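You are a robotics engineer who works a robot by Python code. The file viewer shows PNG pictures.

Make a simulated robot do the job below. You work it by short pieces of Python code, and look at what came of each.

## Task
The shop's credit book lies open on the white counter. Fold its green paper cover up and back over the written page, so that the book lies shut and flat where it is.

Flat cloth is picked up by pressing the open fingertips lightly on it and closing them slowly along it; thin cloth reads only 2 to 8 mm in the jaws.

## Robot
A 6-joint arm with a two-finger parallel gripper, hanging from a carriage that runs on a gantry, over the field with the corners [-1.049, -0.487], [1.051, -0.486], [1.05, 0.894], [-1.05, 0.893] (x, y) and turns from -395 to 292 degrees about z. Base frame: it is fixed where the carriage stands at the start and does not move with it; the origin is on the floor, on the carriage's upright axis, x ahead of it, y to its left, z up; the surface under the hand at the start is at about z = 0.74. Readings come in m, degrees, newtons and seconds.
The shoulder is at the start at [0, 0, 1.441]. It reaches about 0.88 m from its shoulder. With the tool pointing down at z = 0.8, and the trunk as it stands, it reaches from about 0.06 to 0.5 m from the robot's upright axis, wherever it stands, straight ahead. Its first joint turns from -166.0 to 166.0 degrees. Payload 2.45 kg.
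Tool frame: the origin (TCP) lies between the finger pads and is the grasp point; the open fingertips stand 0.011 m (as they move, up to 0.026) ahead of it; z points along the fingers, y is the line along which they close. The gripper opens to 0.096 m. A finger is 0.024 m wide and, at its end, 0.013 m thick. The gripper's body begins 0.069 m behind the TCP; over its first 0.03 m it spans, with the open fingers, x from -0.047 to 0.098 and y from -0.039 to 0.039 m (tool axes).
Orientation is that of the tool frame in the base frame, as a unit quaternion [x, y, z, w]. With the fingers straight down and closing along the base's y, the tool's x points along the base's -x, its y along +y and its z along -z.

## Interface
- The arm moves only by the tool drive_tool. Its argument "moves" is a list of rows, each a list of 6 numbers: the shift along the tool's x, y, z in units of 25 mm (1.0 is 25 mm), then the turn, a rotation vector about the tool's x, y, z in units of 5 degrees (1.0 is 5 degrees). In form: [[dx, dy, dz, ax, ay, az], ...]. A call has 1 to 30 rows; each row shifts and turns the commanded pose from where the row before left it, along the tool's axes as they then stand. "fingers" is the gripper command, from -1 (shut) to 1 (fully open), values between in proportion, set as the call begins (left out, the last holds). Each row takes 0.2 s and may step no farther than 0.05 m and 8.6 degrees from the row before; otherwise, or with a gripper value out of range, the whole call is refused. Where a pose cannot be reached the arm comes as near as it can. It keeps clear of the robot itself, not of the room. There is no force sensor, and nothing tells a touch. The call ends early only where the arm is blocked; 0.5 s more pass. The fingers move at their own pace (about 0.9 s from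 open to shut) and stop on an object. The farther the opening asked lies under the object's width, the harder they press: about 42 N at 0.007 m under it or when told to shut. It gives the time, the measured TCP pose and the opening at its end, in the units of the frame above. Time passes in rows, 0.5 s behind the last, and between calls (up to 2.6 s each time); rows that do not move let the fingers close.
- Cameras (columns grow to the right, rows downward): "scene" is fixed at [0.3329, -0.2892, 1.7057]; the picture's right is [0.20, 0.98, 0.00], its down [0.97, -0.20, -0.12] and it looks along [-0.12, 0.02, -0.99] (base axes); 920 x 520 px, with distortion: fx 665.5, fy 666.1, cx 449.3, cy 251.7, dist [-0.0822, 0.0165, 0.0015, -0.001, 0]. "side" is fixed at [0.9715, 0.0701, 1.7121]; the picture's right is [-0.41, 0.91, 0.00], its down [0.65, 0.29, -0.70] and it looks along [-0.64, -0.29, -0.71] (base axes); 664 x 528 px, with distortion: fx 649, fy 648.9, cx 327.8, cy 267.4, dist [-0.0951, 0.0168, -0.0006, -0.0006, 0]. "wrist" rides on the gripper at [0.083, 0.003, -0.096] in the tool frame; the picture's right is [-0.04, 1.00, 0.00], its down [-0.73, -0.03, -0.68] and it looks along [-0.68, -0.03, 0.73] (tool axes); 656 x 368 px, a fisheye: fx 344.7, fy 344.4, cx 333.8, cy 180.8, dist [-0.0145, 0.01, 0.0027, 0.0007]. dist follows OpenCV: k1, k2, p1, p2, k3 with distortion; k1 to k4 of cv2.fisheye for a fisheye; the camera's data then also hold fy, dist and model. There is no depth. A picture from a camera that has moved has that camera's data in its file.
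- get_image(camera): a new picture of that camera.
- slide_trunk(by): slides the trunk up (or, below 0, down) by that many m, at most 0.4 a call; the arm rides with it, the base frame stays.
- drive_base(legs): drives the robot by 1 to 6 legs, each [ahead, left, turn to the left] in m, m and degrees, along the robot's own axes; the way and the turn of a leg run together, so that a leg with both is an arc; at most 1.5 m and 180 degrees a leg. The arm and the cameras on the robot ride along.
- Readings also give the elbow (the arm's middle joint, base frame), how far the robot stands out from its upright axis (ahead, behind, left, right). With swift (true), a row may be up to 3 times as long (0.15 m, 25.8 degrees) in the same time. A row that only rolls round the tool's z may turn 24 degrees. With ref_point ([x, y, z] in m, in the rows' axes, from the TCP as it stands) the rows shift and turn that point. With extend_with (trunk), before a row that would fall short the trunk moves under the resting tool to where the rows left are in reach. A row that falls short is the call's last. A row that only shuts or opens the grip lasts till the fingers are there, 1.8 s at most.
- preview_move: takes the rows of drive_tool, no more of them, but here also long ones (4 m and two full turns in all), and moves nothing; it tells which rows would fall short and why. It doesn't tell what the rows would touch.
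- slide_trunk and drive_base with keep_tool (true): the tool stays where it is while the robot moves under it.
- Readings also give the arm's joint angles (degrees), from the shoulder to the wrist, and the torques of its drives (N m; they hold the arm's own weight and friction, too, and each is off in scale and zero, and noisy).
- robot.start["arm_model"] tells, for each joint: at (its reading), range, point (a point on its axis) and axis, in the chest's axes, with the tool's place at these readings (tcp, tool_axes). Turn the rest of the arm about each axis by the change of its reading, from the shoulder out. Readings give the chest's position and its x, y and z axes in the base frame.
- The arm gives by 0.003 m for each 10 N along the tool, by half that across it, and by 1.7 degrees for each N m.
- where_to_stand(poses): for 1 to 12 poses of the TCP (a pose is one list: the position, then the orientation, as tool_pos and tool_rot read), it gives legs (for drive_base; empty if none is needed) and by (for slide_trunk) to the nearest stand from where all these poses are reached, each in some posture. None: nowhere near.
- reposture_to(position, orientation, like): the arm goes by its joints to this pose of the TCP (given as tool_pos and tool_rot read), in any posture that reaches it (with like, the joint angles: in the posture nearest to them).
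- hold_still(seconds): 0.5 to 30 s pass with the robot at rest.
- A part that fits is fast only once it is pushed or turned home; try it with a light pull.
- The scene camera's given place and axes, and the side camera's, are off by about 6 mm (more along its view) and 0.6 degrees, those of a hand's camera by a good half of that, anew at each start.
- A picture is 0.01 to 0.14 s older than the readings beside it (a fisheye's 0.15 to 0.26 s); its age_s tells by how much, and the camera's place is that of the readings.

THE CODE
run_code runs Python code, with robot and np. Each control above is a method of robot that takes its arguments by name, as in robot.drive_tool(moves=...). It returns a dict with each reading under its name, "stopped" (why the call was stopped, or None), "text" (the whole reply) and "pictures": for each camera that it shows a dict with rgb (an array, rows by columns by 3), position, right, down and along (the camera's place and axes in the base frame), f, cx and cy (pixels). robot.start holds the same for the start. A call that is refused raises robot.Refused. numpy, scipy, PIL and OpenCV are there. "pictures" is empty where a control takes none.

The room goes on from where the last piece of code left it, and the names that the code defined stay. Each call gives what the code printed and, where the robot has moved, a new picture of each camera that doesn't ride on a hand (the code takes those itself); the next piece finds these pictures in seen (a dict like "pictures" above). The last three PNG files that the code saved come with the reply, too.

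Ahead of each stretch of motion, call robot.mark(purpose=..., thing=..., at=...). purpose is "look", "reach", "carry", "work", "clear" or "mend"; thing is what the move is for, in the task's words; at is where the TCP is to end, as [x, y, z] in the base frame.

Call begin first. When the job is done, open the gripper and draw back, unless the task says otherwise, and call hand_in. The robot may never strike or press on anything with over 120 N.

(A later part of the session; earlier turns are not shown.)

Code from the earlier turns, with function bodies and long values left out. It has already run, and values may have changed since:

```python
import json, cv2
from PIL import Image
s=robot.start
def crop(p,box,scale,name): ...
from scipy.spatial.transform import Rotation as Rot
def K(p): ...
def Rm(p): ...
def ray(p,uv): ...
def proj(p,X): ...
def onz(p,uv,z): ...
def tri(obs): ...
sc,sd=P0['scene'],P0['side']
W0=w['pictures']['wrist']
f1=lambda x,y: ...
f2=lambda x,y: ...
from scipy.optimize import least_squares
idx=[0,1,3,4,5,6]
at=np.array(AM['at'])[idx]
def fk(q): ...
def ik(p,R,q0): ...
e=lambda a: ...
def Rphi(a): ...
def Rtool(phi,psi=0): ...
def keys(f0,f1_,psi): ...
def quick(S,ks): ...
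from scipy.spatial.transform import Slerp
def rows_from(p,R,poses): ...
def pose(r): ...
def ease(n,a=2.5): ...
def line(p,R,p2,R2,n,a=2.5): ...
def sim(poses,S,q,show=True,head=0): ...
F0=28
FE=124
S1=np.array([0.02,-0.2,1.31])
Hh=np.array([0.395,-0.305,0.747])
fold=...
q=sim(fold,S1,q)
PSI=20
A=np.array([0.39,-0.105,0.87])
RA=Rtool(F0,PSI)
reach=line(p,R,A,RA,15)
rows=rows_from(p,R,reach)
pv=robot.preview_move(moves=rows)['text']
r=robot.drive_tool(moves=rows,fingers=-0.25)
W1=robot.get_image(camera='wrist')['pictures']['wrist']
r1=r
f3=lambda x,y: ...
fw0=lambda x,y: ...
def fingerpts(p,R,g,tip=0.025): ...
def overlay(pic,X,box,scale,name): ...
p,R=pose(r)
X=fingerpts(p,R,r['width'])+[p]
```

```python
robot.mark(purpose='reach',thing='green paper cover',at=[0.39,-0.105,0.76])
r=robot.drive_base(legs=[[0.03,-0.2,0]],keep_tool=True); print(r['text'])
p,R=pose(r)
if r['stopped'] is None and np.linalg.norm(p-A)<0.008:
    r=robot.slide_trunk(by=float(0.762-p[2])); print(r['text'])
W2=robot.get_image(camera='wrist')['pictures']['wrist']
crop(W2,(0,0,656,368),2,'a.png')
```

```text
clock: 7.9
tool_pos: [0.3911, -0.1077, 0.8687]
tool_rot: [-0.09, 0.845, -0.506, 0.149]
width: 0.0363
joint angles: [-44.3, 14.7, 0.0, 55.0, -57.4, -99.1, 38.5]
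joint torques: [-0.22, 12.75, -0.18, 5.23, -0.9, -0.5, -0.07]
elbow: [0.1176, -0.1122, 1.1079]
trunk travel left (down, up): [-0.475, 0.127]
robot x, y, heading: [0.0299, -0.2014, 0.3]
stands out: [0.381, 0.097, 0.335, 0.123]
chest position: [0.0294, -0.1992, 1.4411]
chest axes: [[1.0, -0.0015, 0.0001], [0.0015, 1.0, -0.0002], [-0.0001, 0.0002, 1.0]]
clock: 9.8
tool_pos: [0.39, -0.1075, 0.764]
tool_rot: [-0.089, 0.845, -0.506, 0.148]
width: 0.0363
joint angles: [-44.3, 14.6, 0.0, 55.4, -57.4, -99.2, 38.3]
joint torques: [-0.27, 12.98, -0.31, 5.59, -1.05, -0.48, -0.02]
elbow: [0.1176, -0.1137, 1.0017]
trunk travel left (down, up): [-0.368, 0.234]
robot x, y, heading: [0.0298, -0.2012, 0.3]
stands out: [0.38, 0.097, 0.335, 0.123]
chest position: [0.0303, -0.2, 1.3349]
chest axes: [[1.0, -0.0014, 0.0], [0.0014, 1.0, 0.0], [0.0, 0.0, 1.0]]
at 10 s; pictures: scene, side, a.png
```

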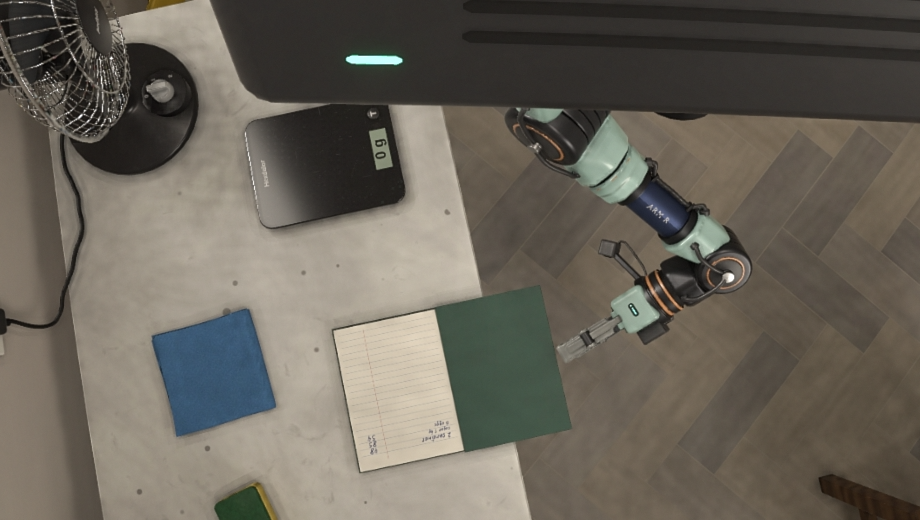

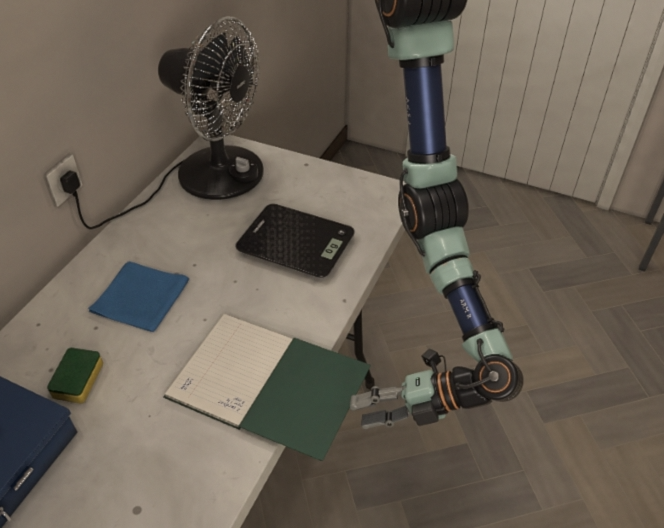

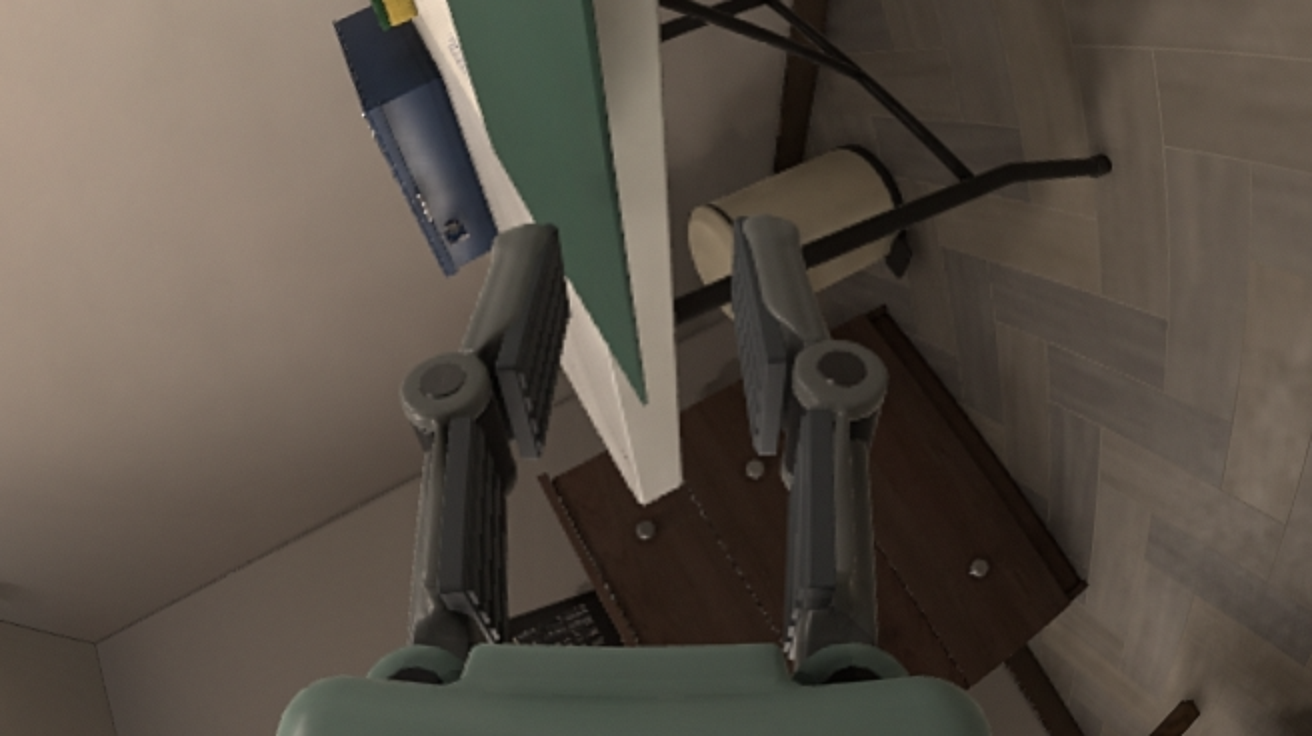

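```python
r2=r; S2p={k:dict(v) for k,v in seen.items()}
p2,R2=pose(r2); p1,R1=pose(r1); p0,R0_=pose(s)
def adj(pic,d,Rt=None):
    t=d[:3];rv=d[3:]
    if Rt is not None: t=Rt@t; rv=Rt@rv
    Q=Rot.from_rotvec(rv).as_matrix(); o=dict(pic); o['position']=pic['position']+t
    for k in('right','down','along'): o[k]=Q@pic[k]
    return o
def cams(x): return adj(sc,x[:6]),adj(sd,x[6:12]),adj(W0,x[12:18],R0_),adj(W1,x[12:18],R1),adj(W2,x[12:18],R2)
def book(b):
    cx,cy,cz,yaw,ln,Lc,dz,Lp,zt=b; u=np.array([np.cos(yaw),np.sin(yaw),0]);v=np.array([-u[1],u[0],0]);c=np.array([cx,cy,cz]);Z=np.array([0,0,1.])
    return dict(sm=c-u*ln/2,sp=c+u*ln/2,cm=c-u*ln/2+v*Lc+Z*dz,cp=c+u*ln/2+v*Lc+Z*dz,pm=c-u*(ln/2-.002)-v*Lp,pp=c+u*(ln/2-.002)-v*Lp)
fa=lambda x,y,b,k:(b[0]+(x+.5)/k-.5,b[1]+(y+.5)/k-.5)
obs=[(0,'pm',f1(94,282)),(0,'pp',f1(201,846)),(0,'sm',f1(503,190)),(0,'sp',f1(619,768)),(0,'cm',f1(919,99)),(0,'cp',f1(1047,674)),
(1,'pm',f2(314,76)),(1,'pp',f2(80,393)),(1,'sm',f2(597,169)),(1,'sp',f2(381,527)),(1,'cm',f2(902,281)),(1,'cp',f2(711,662)),
(2,'pm',fw0(145,192)),(2,'pp',fw0(102,613)),(2,'sp',fw0(492,598)),(2,'cm',fw0(1046,170)),
(3,'cp',fa(1027,328,(180,60),4)),(3,'sp',f3(686,69)),(4,'cp',f3(644,404)),(4,'sp',f3(494,148))]
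def res(x):
    C=cams(x);B=book(x[18:27]);o=[]
    for c,k,uv in obs: o+=list((proj(C[c],B[k])[0]-uv)/0.7)
    # cover's near edge in last wrist picture
    for uv in (f3(587,0),f3(611,190)):
        oo,d=ray(C[4],uv); n=np.cross(B['cp']-oo,B['cm']-oo); o.append(d@n/np.linalg.norm(n)*345/0.8)
    g=r1['width']/2; kz,ky,kx=x[27:30]
    for c,pt,uv in [(0,[0,-g-.007,.025],fa(256,478,(540,290),7)),(1,[0,g,.025],fa(243,452,(330,320),7)),(1,[-kx,-ky,kz],fa(350,295,(330,320),7)),(1,[-kx,ky,kz],fa(457,485,(330,320),7)),
                    (3,[kx,-ky,kz],fa(165,521,(180,60),4)),(3,[kx,ky,kz],fa(964,496,(180,60),4)),(3,[.012,-g,.025],fa(394,208,(180,60),4)),(3,[.012,g,.025],fa(749,195,(180,60),4))]:
        o+=list((proj(C[c],p1+R1@np.array(pt))[0]-uv)/1.0)
    for c,uv in [(0,f1(25,358)),(1,f2(239,99)),(2,fw0(27,229))]: o+=list((proj(C[c],[x[30],x[31],x[26]])[0]-uv)/0.5)
    for c,uv in [(0,(446.5,212)),(1,f2(797,22)),(2,(536,82))]: o+=list((proj(C[c],[x[32],x[33],x[26]])[0]-uv)/0.7)
    o+=list(x[:18]/np.r_[[.005]*3,[.008]*3,[.005]*3,[.008]*3,[.003]*3,[.005]*3])
    return np.array(o)
x0=np.r_[np.zeros(18),0.4,-0.305,0.747,0,0.207,0.155,0,0.151,0.74,-0.012,0.028,0.014,0.32,-0.487,0.16,-0.26]
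sol=least_squares(res,x0,x_scale=0.005,loss='soft_l1'); xs=sol.x
print(xs[:18].reshape(3,6)); print('book',xs[18:27],'knuckle',xs[27:30]); print(np.round(res(xs),1))
print('sd',np.sqrt(np.diag(np.linalg.inv(sol.jac.T@sol.jac)))[18:27])
for k,v in book(xs[18:27]).items(): print(k,v)
```

```text
[[ 0.0008  0.0022  0.0106  0.0011 -0.0018 -0.0007]
 [-0.0016  0.0006 -0.0016  0.0042  0.0021 -0.0029]
 [ 0.0021  0.0026 -0.0001 -0.0051 -0.0039 -0.0078]]
book [ 0.4004 -0.2979  0.7512  0.0034  0.2089  0.1543  0.0012  0.1518  0.7399] knuckle [-0.0215  0.0312  0.0129]
[-0.5 -0.6  0.3  1.1  0.1 -0.4  1.3 -0.6  0.1  0.8 -0.4  0.2  0.6 -0.9
 -0.1  0.6 -0.   1.  -0.8 -0.7  0.1 -0.5  0.4 -0.4  0.2  0.6 -0.3  1.3
  0.3 -0.6 -0.2  0.5 -1.2 -1.7 -0.9 -1.2  0.9  2.8  1.3 -0.2  0.4 -1.1
 -0.1 -0.   0.5  0.2 -0.1  0.4 -0.3  0.2 -0.1 -0.3 -0.1  0.4  0.2 -0.2
 -0.4 -0.1 -0.4 -0.   0.1  0.2  0.3  0.1  0.2 -0.1 -0.3  0.1  0.  -0.1
  0.2  0.4  2.1  0.1 -0.2 -0.1 -0.3  0.1 -0.3  0.5  0.3 -0.4  0.7  0.9
 -0.  -1.  -0.8 -1.6]
sd [0.0011 0.001  0.001  0.0037 0.0009 0.0009 0.001  0.0008 0.0012]
sm [ 0.2959 -0.2983  0.7512]
sp [ 0.5049 -0.2976  0.7512]
cm [ 0.2954 -0.144   0.7523]
cp [ 0.5043 -0.1433  0.7523]
pm [ 0.2985 -0.4501  0.7512]
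pp [ 0.5034 -0.4494  0.7512]
at 10 s; pictures: none, as the robot has not moved
```

```python
Hh=np.array([0.394,-0.298,0.751]); Lc=0.1543; G=0.018
from scipy.interpolate import PchipInterpolator as PC
phi_of=PC([0,30,60,90,120,150,175],[28,44,64,86,105,119,125])
b_of=PC([0,75,125,180],[G,G,-G,-G]); a_of=PC([0,140,165,180],[0.002,0.002,0.008,0.008])
def arc(t):
    f=float(phi_of(t)); Rr=Rtool(f,PSI)
    return Hh+Lc*e(t)+float(a_of(t))*e(f)-float(b_of(t))*Rr[:,1],Rr
p,R=pose(r)
pa,Ra=arc(0)
path=[(np.array([0.391,-0.116,0.7635]),Ra),(np.array([0.392,-0.130,0.7635]),Ra),(np.array([0.393,-0.144,0.7655]),Ra)]+[arc(t) for t in (1,5,11,18,25,32,39,46,53,60,66,70)]
Sx=np.array(r['chest position']); q=np.array(r['joint angles'])[idx]
q=sim(path+[arc(t) for t in range(80,170,10)],Sx,q)
rows=rows_from(p,R,path); pv=robot.preview_move(moves=rows)['text']; print(pv); assert 'every row' in pv
robot.mark(purpose='work',thing='green paper cover',at=[float(v) for v in path[-1][0]])
r=robot.drive_tool(moves=rows); print(r['text'])
W3=robot.get_image(camera='wrist')['pictures']['wrist']
crop(W3,(0,0,656,368),2,'a.png')
```

```text
[ 0.391 -0.116  0.764] [-43.  13.  57. -58. -99.  38.] 0.0 elbow [ 0.12 -0.12  1.  ]
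[ 0.392 -0.13   0.764] [-42.  12.  59. -59. -98.  36.] 0.0 elbow [ 0.11 -0.13  1.  ]
[ 0.393 -0.144  0.766] [-40.  10.  62. -60. -97.  34.] 0.0 elbow [ 0.1  -0.14  0.99]
[ 0.394 -0.151  0.77 ] [-39.   9.  65. -60. -97.  33.] 0.0 elbow [ 0.1  -0.14  0.99]
[ 0.394 -0.152  0.781] [-38.   7.  71. -59. -97.  30.] 0.0 elbow [ 0.09 -0.15  0.99]
[ 0.394 -0.155  0.797] [-37.   5.  78. -57. -98.  26.] 0.0 elbow [ 0.08 -0.16  0.98]
[ 0.394 -0.161  0.814] [-36.   2.  87. -55. -98.  22.] 0.0 elbow [ 0.07 -0.17  0.98]
[ 0.394 -0.168  0.831] [-33.   0.  94. -52. -99.  18.] 0.0 elbow [ 0.06 -0.18  0.98]
[ 0.394 -0.179  0.847] [-30.  -1. 101. -49. -99.  14.] 0.0 elbow [ 0.05 -0.19  0.98]
[ 0.394 -0.191  0.861] [-27.  -3. 107. -45. -98.  10.] 0.0 elbow [ 0.05 -0.19  0.98]
[ 0.394 -0.204  0.874] [-22.  -4. 113. -40. -98.   6.] 0.0 elbow [ 0.04 -0.2   0.98]
[ 0.394 -0.22   0.885] [-17.  -5. 118. -35. -98.   2.] 0.0 elbow [ 0.04 -0.2   0.98]
[ 0.394 -0.236  0.894] [-11.  -5. 122. -28. -98.  -3.] 0.0 elbow [ 0.03 -0.2   0.98]
[ 0.394 -0.251  0.9  ] [ -5.  -5. 124. -22. -99.  -6.] 0.0 elbow [ 0.04 -0.2   0.98]
[ 0.394 -0.262  0.904] [ -1.  -5. 125. -18. -99.  -9.] 0.0 elbow [ 0.04 -0.2   0.98]
[ 0.394 -0.287  0.908] [   9.   -3.  126.   -7. -101.  -14.] 0.0 elbow [ 0.05 -0.2   0.98]
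[ 0.394 -0.308  0.908] [  18.   -1.  124.    3. -103.  -18.] 0.0 elbow [ 0.06 -0.21  0.98]
[ 0.394 -0.325  0.905] [  25.    1.  121.   11. -105.  -20.] 0.0 elbow [ 0.07 -0.22  0.98]
[ 0.394 -0.341  0.9  ] [  31.    3.  117.   19. -106.  -22.] 0.0 elbow [ 0.08 -0.23  0.98]
[ 0.394 -0.359  0.891] [  37.    6.  111.   25. -107.  -24.] 0.0 elbow [ 0.09 -0.24  0.99]
[ 0.394 -0.381  0.877] [  41.    9.  104.   30. -107.  -27.] 0.0 elbow [ 0.1  -0.26  0.99]
[ 0.394 -0.401  0.86 ] [  45.   12.   95.   33. -107.  -31.] 0.0 elbow [ 0.11 -0.28  1.  ]
[ 0.394 -0.418  0.84 ] [  48.   15.   86.   35. -105.  -34.] 0.0 elbow [ 0.11 -0.29  1.  ]
[ 0.394 -0.432  0.82 ] [  50.   17.   77.   37. -103.  -38.] 0.0 elbow [ 0.12 -0.31  1.01]
every row is in reach
clock: 13.2
tool_pos: [0.3941, -0.2607, 0.9022]
tool_rot: [-0.03, 0.972, -0.159, 0.172]
width: 0.0363
joint angles: [-1.3, -4.7, 0.0, 125.0, -18.1, -99.1, -8.5]
joint torques: [-0.22, 7.61, -0.32, 6.82, -0.29, 0.68, 0.03]
elbow: [0.0364, -0.2005, 0.9778]
joints allow a turn about the tool's z of: [180.0, -160.0]
trunk travel left (down, up): [-0.368, 0.234]
robot x, y, heading: [0.0298, -0.2012, 0.3]
stands out: [0.384, 0.094, 0.107, 0.123]
chest position: [0.0303, -0.2, 1.3349]
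chest axes: [[1.0, -0.0014, 0.0], [0.0014, 1.0, 0.0], [0.0, 0.0, 1.0]]
at 13 s; pictures: scene, side, a.png
```

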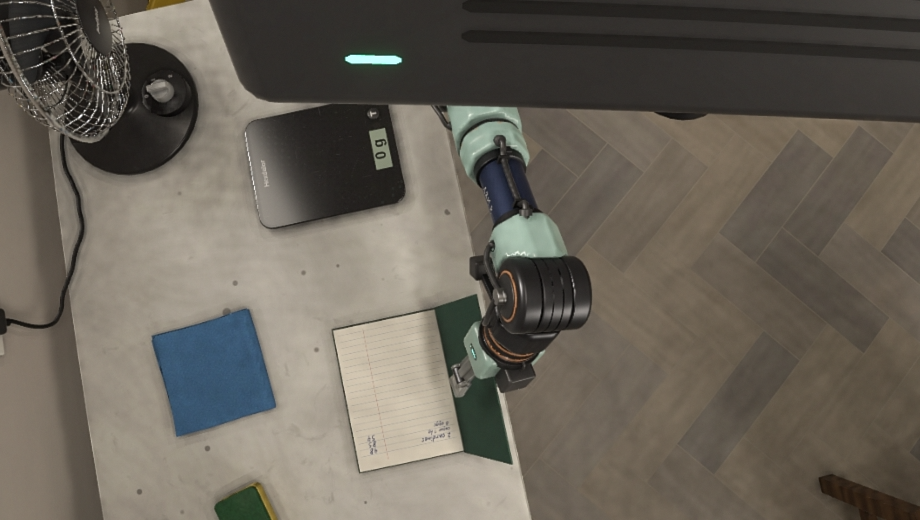

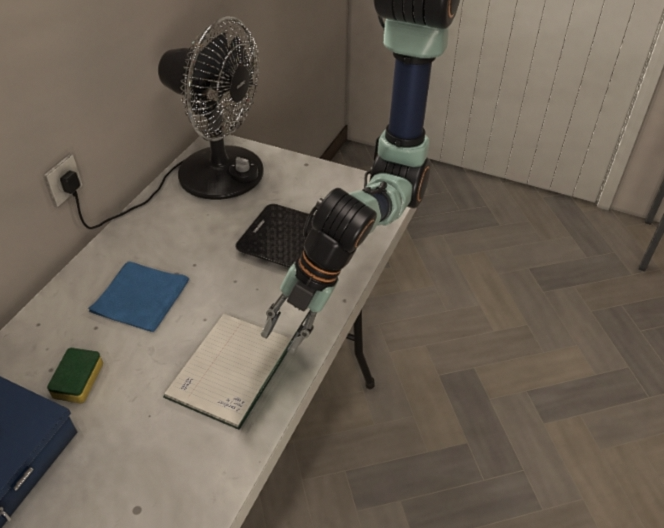

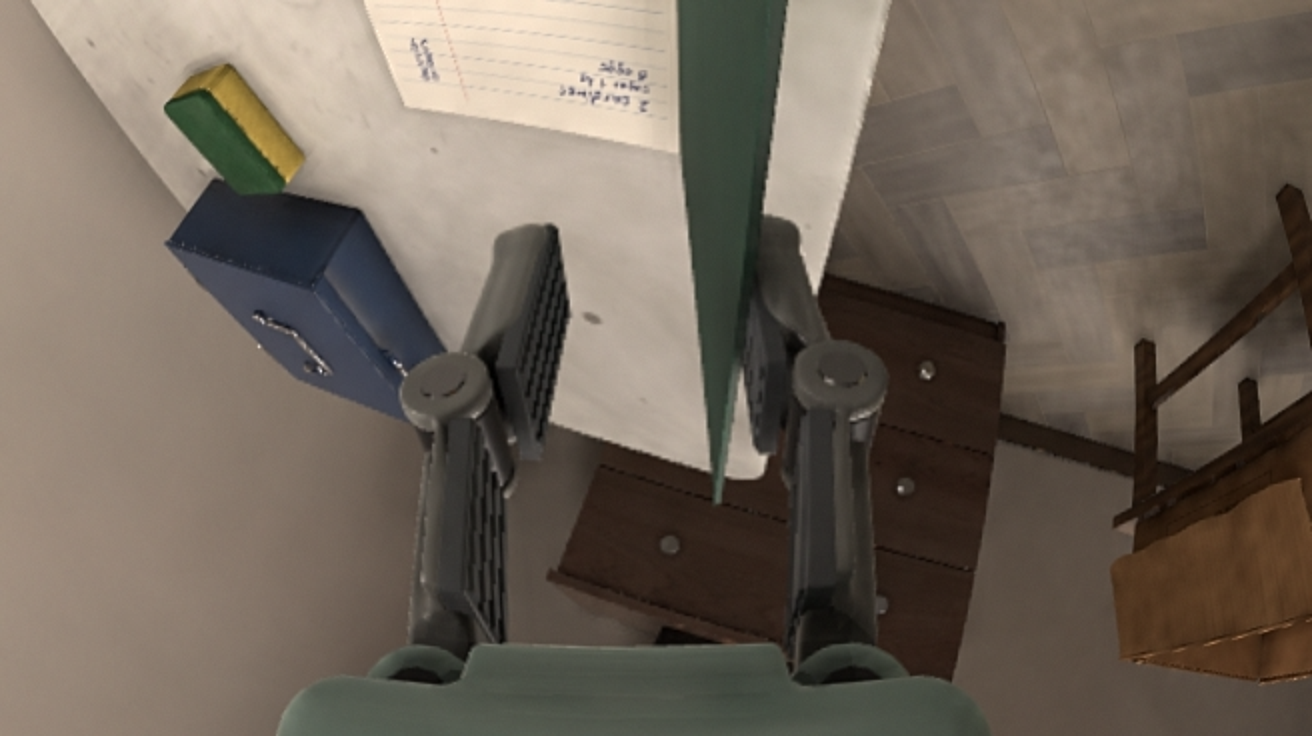

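```python
Csc,Csd=adj(sc,xs[:6]),adj(sd,xs[6:12])
def cov(t): return np.array([[0.2957,-0.298,0.751]+Lc*e(t),[0.5046,-0.2975,0.751]+Lc*e(t)])
p,R=pose(r)
print(proj(Csc,cov(70)), proj(adj(W3,xs[12:18],R),cov(70))*2)
path=[arc(t) for t in (74,80,87,95,103,111,119,127,134,141,147,152,155)]
rows=rows_from(p,R,path); pv=robot.preview_move(moves=rows)['text']; print(pv); assert 'every row' in pv
assert np.abs(proj(Csc,cov(70))-[[476,295],[512,464]]).max()<5
robot.mark(purpose='work',thing='green paper cover',at=[float(v) for v in path[-1][0]])
r=robot.drive_tool(moves=rows); print(r['text'])
W4=robot.get_image(camera='wrist')['pictures']['wrist']
crop(W4,(0,0,656,368),2,'a.png')
p,R=pose(r)
for t in (140,145,150,155): print(t,proj(Csd,cov(t)).ravel(), proj(adj(W4,xs[12:18],R),cov(t))[1]*2)
```

```text
[[475.335  293.7159]
 [511.1293 463.3471]] [[ 799.0543 -233.7895]
 [ 717.6257  492.9938]]
every row is in reach
clock: 16.3
tool_pos: [0.395, -0.4245, 0.8316]
tool_rot: [0.046, 0.95, 0.259, 0.167]
width: 0.0363
joint angles: [48.8, 16.1, 0.0, 81.8, 36.0, -104.2, -36.2]
joint torques: [-0.36, 14.63, -0.08, 6.31, 1.02, 0.05, -0.04]
elbow: [0.1164, -0.3017, 1.0045]
joints allow a turn about the tool's z of: [200.0, -130.0]
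trunk travel left (down, up): [-0.368, 0.234]
robot x, y, heading: [0.0298, -0.2012, 0.3]
stands out: [0.385, 0.097, 0.107, 0.395]
chest position: [0.0303, -0.2, 1.3349]
chest axes: [[1.0, -0.0014, 0.0], [0.0014, 1.0, 0.0], [0.0, 0.0, 1.0]]
140 [234.3336 282.3982 170.5234 367.0321] [726.7705 533.4813]
145 [231.0452 285.0415 167.4746 369.1701] [688.4935 519.9459]
150 [228.298  288.0449 165.039  371.7049] [652.1253 503.1337]
155 [226.0997 291.3755 163.2181 374.6049] [618.2812 483.454 ]
at 16 s; pictures: scene, side, a.png
```

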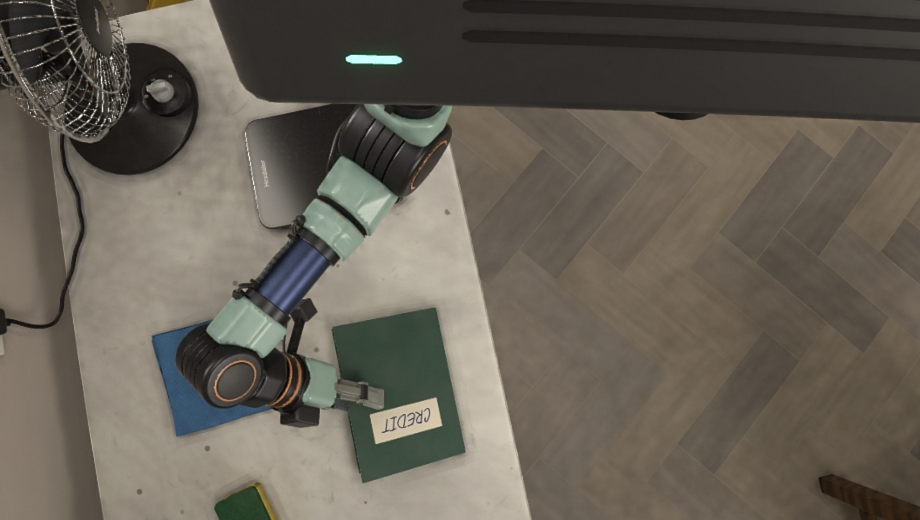

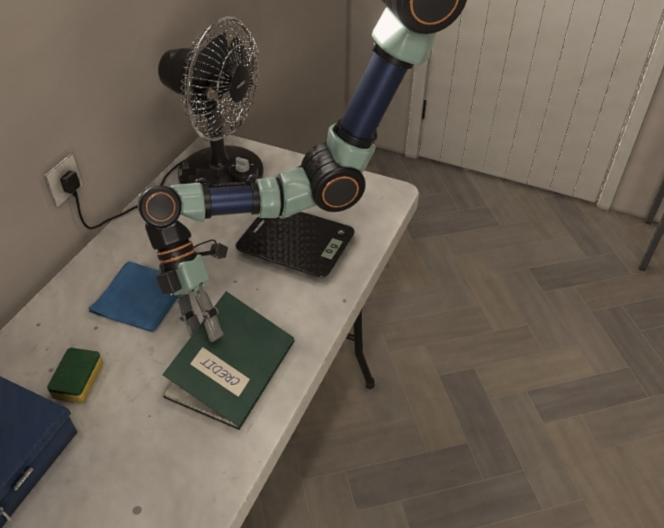

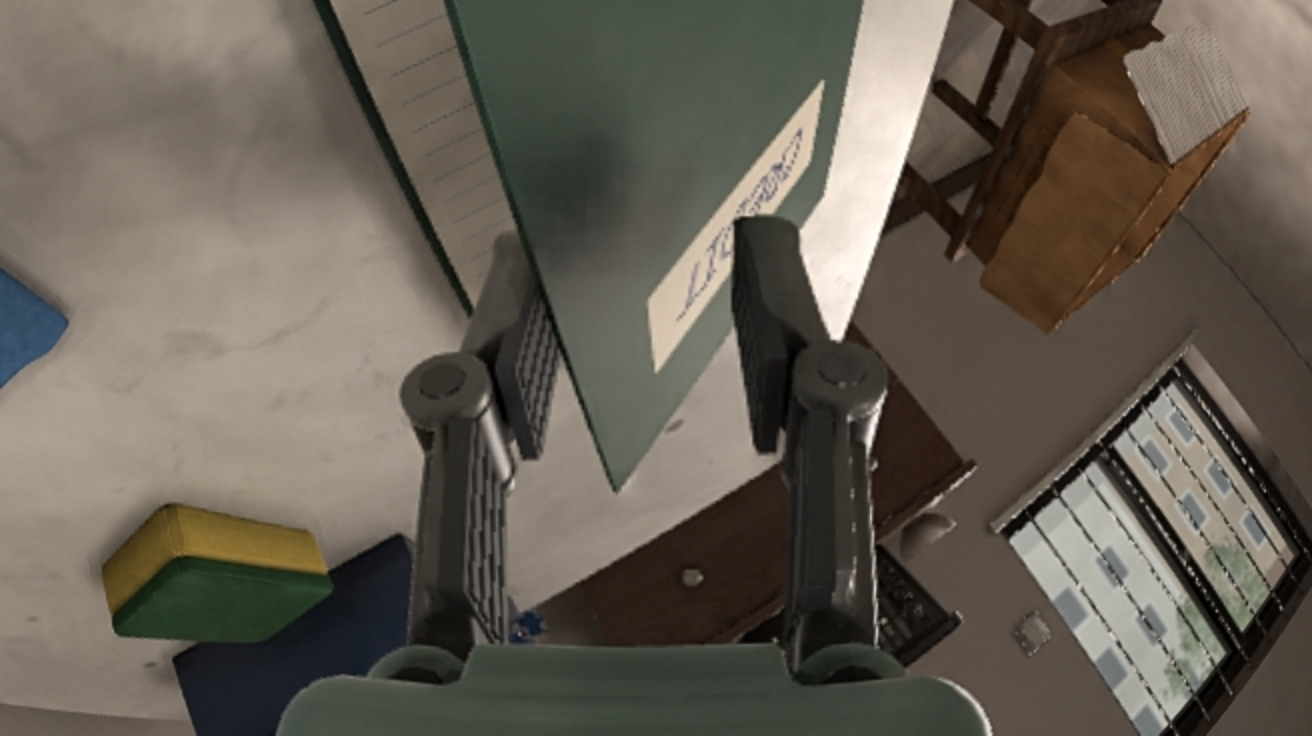

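```python
def fromT(y,z,f):
    Rr=Rtool(f,PSI); return np.array([0.394,y,z])+0.0276*e(f)+G*Rr[:,1],Rr
path=[fromT(*a) for a in [(-0.429,0.793,121.5),(-0.434,0.783,123),(-0.440,0.774,124),(-0.446,0.767,125),(-0.451,0.7635,125),(-0.456,0.762,125),(-0.462,0.762,125),(-0.469,0.765,125)]]
p,R=pose(r)
q=sim(path,np.array(r['chest position']),np.array(r['joint angles'])[idx])
rows=rows_from(p,R,path); pv=robot.preview_move(moves=rows)['text']; print(pv); assert 'every row' in pv
robot.mark(purpose='work',thing='green paper cover',at=[float(v) for v in path[-1][0]])
r=robot.drive_tool(moves=rows); print(r['text'])
W5=robot.get_image(camera='wrist')['pictures']['wrist']
crop(W5,(0,0,656,368),2,'a.png')
crop(robot.get_image(camera='side')['pictures']['side'],(125,265,375,450),4,'b.png')
```

```text
[ 0.394 -0.428  0.826] [  49.   17.   80.   37. -104.  -37.] 0.0 elbow [ 0.12 -0.3   1.01]
[ 0.394 -0.434  0.816] [  50.   18.   75.   37. -103.  -39.] 0.0 elbow [ 0.12 -0.31  1.01]
[ 0.394 -0.441  0.807] [  51.   20.   70.   37. -101.  -41.] 0.0 elbow [ 0.13 -0.32  1.01]
[ 0.394 -0.447  0.8  ] [  52.   22.   66.   38. -100.  -43.] 0.0 elbow [ 0.13 -0.33  1.02]
[ 0.394 -0.452  0.796] [  52.   22.   64.   38. -100.  -44.] 0.0 elbow [ 0.13 -0.33  1.02]
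[ 0.394 -0.457  0.795] [ 53.  23.  62.  37. -99. -44.] 0.0 elbow [ 0.14 -0.34  1.02]
[ 0.394 -0.463  0.795] [ 53.  24.  61.  37. -99. -45.] 0.0 elbow [ 0.14 -0.34  1.03]
[ 0.394 -0.47   0.798] [ 54.  25.  60.  37. -99. -46.] 0.0 elbow [ 0.14 -0.35  1.03]
every row is in reach
clock: 18.4
tool_pos: [0.3925, -0.4712, 0.7976]
tool_rot: [0.051, 0.939, 0.295, 0.168]
width: 0.0363
joint angles: [53.7, 25.2, 0.0, 60.0, 37.2, -99.5, -46.0]
joint torques: [-0.7, 16.09, -0.33, 6.2, 0.89, -0.24, 0.02]
elbow: [0.1391, -0.3488, 1.0262]
joints allow a turn about the tool's z of: [210.0, -120.0]
trunk travel left (down, up): [-0.368, 0.234]
robot x, y, heading: [0.0298, -0.2012, 0.3]
stands out: [0.383, 0.096, 0.107, 0.453]
chest position: [0.0303, -0.2, 1.3349]
chest axes: [[1.0, -0.0014, 0.0], [0.0014, 1.0, 0.0], [0.0, 0.0, 1.0]]
at 18 s; pictures: scene, side, a.png, b.png
```

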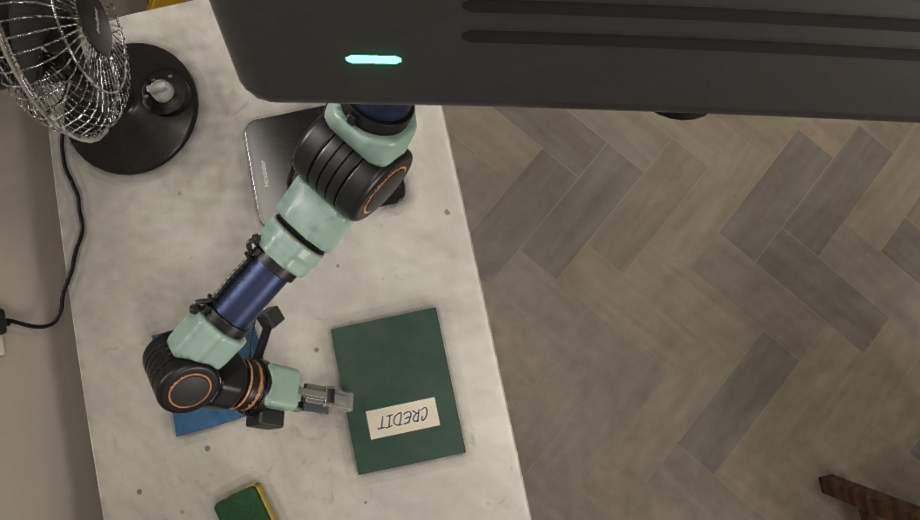

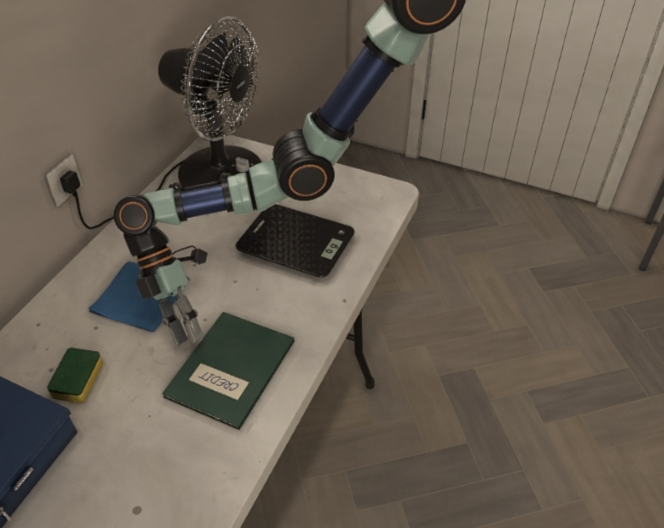

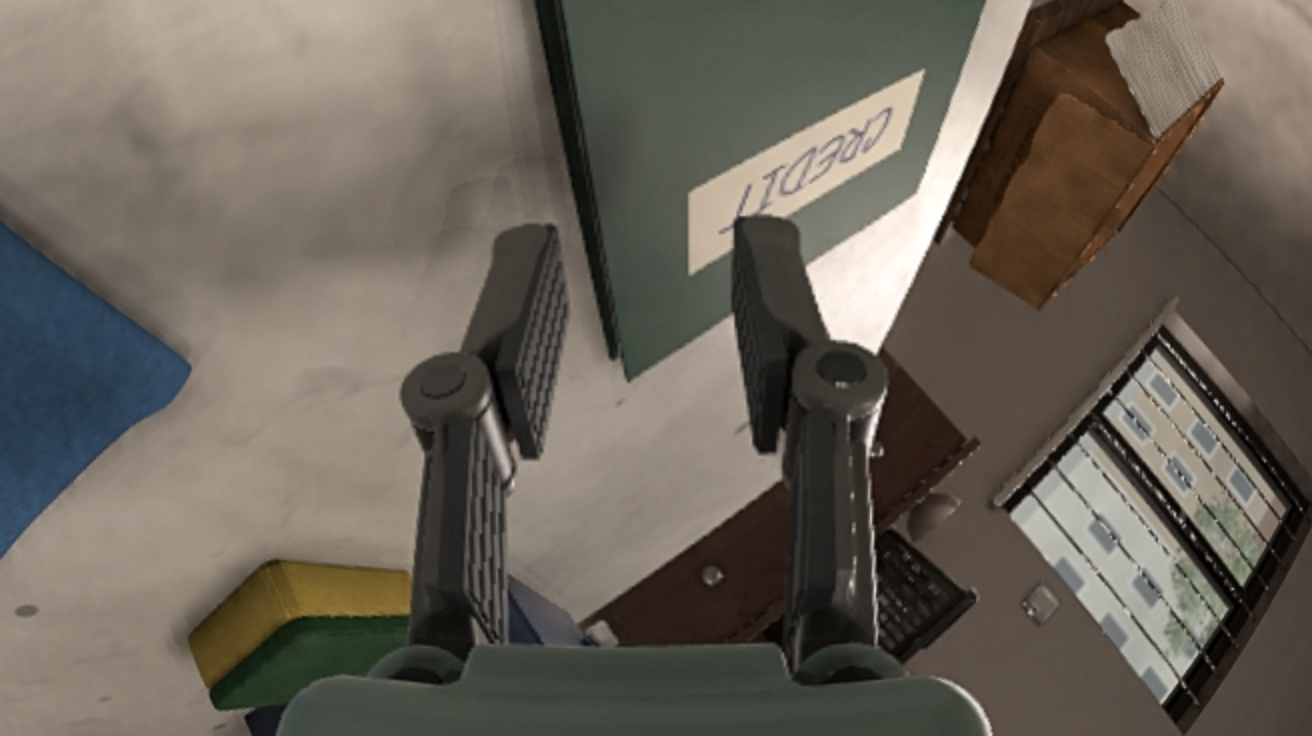

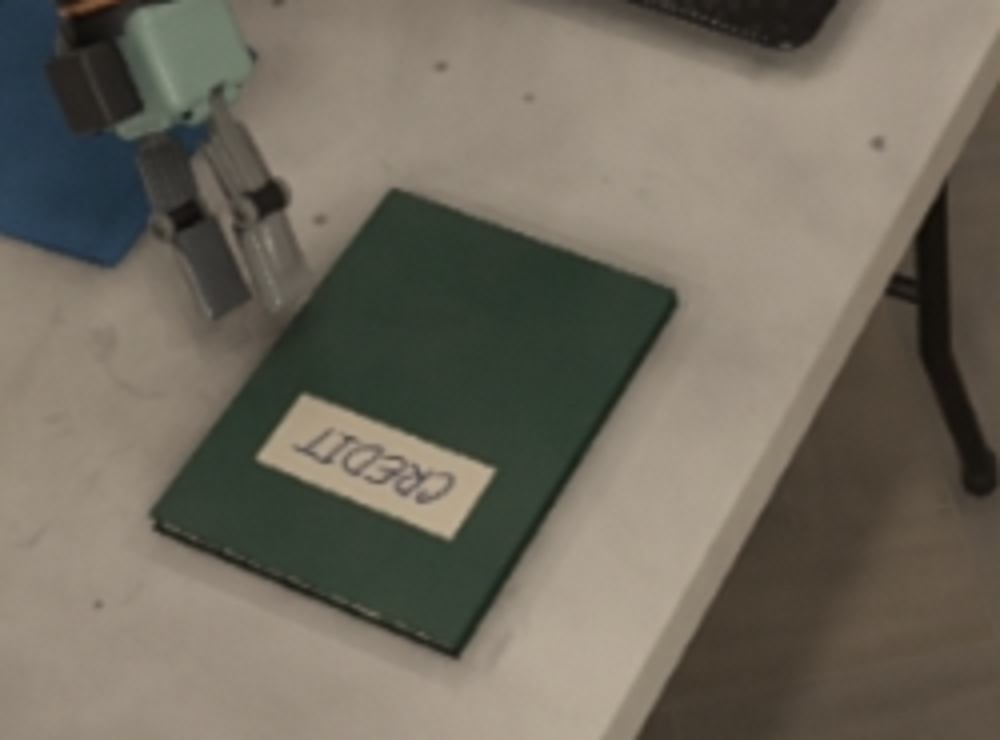

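```python
p,R=pose(r); end=np.array([0.385,-0.485,0.92])
path=line(p,R,end,Rtool(115,24),6,a=1.8)
q=sim(path,np.array(r['chest position']),np.array(r['joint angles'])[idx])
rows=rows_from(p,R,path); pv=robot.preview_move(moves=rows)['text']; print(pv); assert 'every row' in pv
robot.mark(purpose='clear',thing='credit book',at=[float(v) for v in end])
r=robot.drive_tool(moves=rows,fingers=1.0); print(r['text'])
a=robot.get_image(camera='scene')['pictures']['scene']; b=robot.get_image(camera='side')['pictures']['side']
crop(a,(310,260,600,490),4,'a.png'); crop(b,(145,295,395,480),4,'b.png')
f4=lambda x,y:fa(x,y,(125,265),4)
for k,u,v in [('free -x',(331.5,328),f4(393,187)),('free +x',(359.5,474),f4(151,515)),('spine -x',(436,308),f4(675,290)),('spine +x',(465,451.5),f4(459,644))]:
    print(k,*tri([(Csc,u),(Csd,v)]))
```

```text
[ 0.392 -0.472  0.808] [  54.   24.   64.   37. -101.  -45.] 0.0 elbow [ 0.14 -0.34  1.03]
[ 0.39  -0.475  0.833] [  54.   23.   71.   37. -104.  -42.] 0.0 elbow [ 0.13 -0.34  1.02]
[ 0.389 -0.478  0.859] [  54.   22.   79.   37. -107.  -39.] 0.0 elbow [ 0.13 -0.33  1.02]
[ 0.387 -0.481  0.885] [  54.   21.   85.   37. -110.  -37.] 0.0 elbow [ 0.12 -0.33  1.02]
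[ 0.386 -0.484  0.91 ] [  54.   21.   90.   37. -112.  -35.] 0.0 elbow [ 0.12 -0.33  1.02]
[ 0.385 -0.485  0.92 ] [  54.   21.   92.   37. -113.  -34.] 0.0 elbow [ 0.12 -0.33  1.02]
every row is in reach
clock: 20.1
tool_pos: [0.3853, -0.4846, 0.9188]
tool_rot: [0.047, 0.955, 0.212, 0.201]
width: 0.0959
joint angles: [54.3, 21.2, 0.0, 91.8, 37.2, -113.4, -33.6]
joint torques: [-0.77, 15.96, -0.24, 6.71, 0.73, 0.24, 0.07]
elbow: [0.1226, -0.3329, 1.0173]
joints allow a turn about the tool's z of: [200.0, -130.0]
trunk travel left (down, up): [-0.368, 0.234]
robot x, y, heading: [0.0298, -0.2012, 0.3]
stands out: [0.371, 0.096, 0.107, 0.434]
chest position: [0.0303, -0.1999, 1.3349]
chest axes: [[1.0, -0.0014, 0.0], [0.0014, 1.0, 0.0001], [0.0, -0.0001, 1.0]]
free -x [ 0.2962 -0.4519  0.7527] [0.0007, 0.0007]
free +x [ 0.506  -0.451   0.7534] [0.0006, 0.0006]
spine -x [ 0.298  -0.298   0.7549] [0.0002, 0.0002]
spine +x [ 0.5049 -0.2977  0.7518] [0.0004, 0.0004]
at 20 s; pictures: scene, side, a.png, b.png
```

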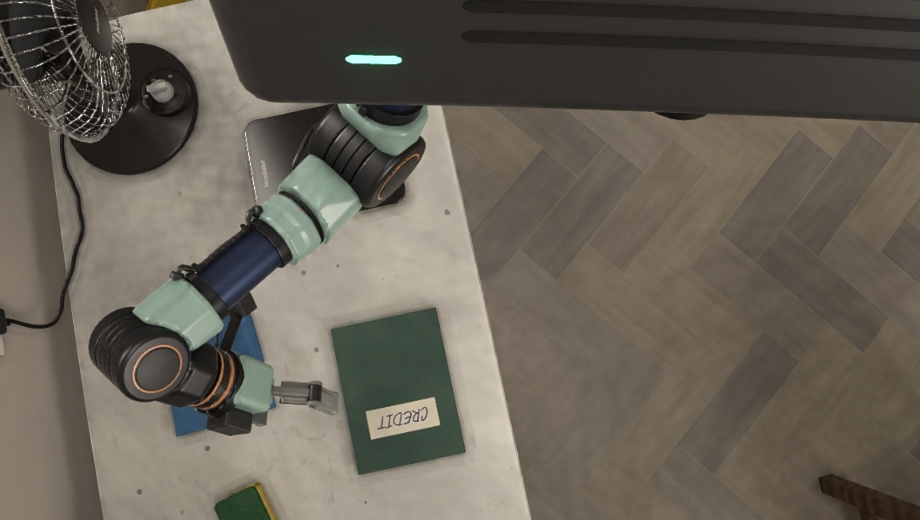

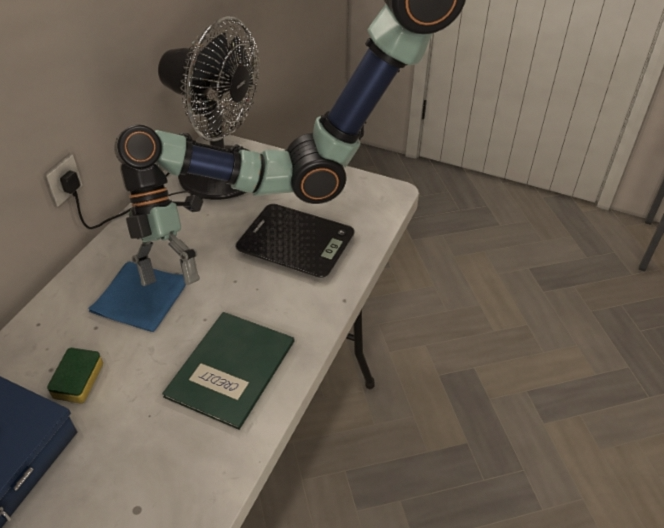

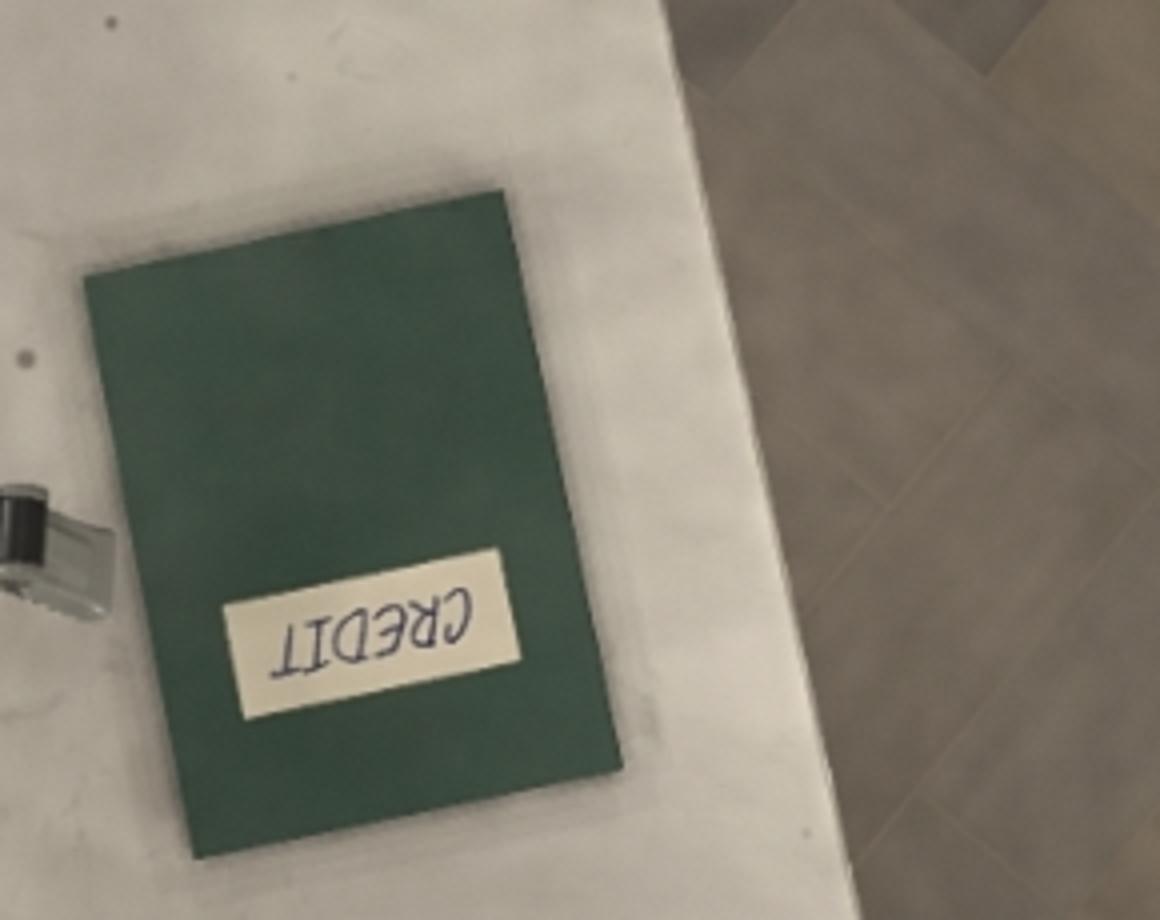

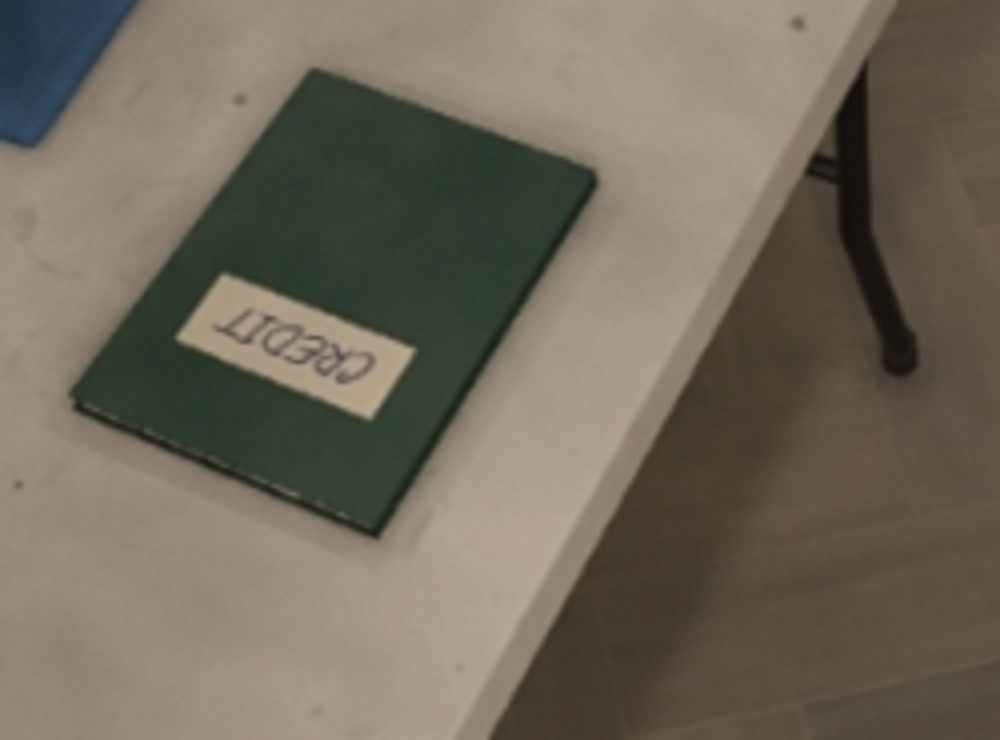

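Request:
hand_in()

```text
Handed in.
```

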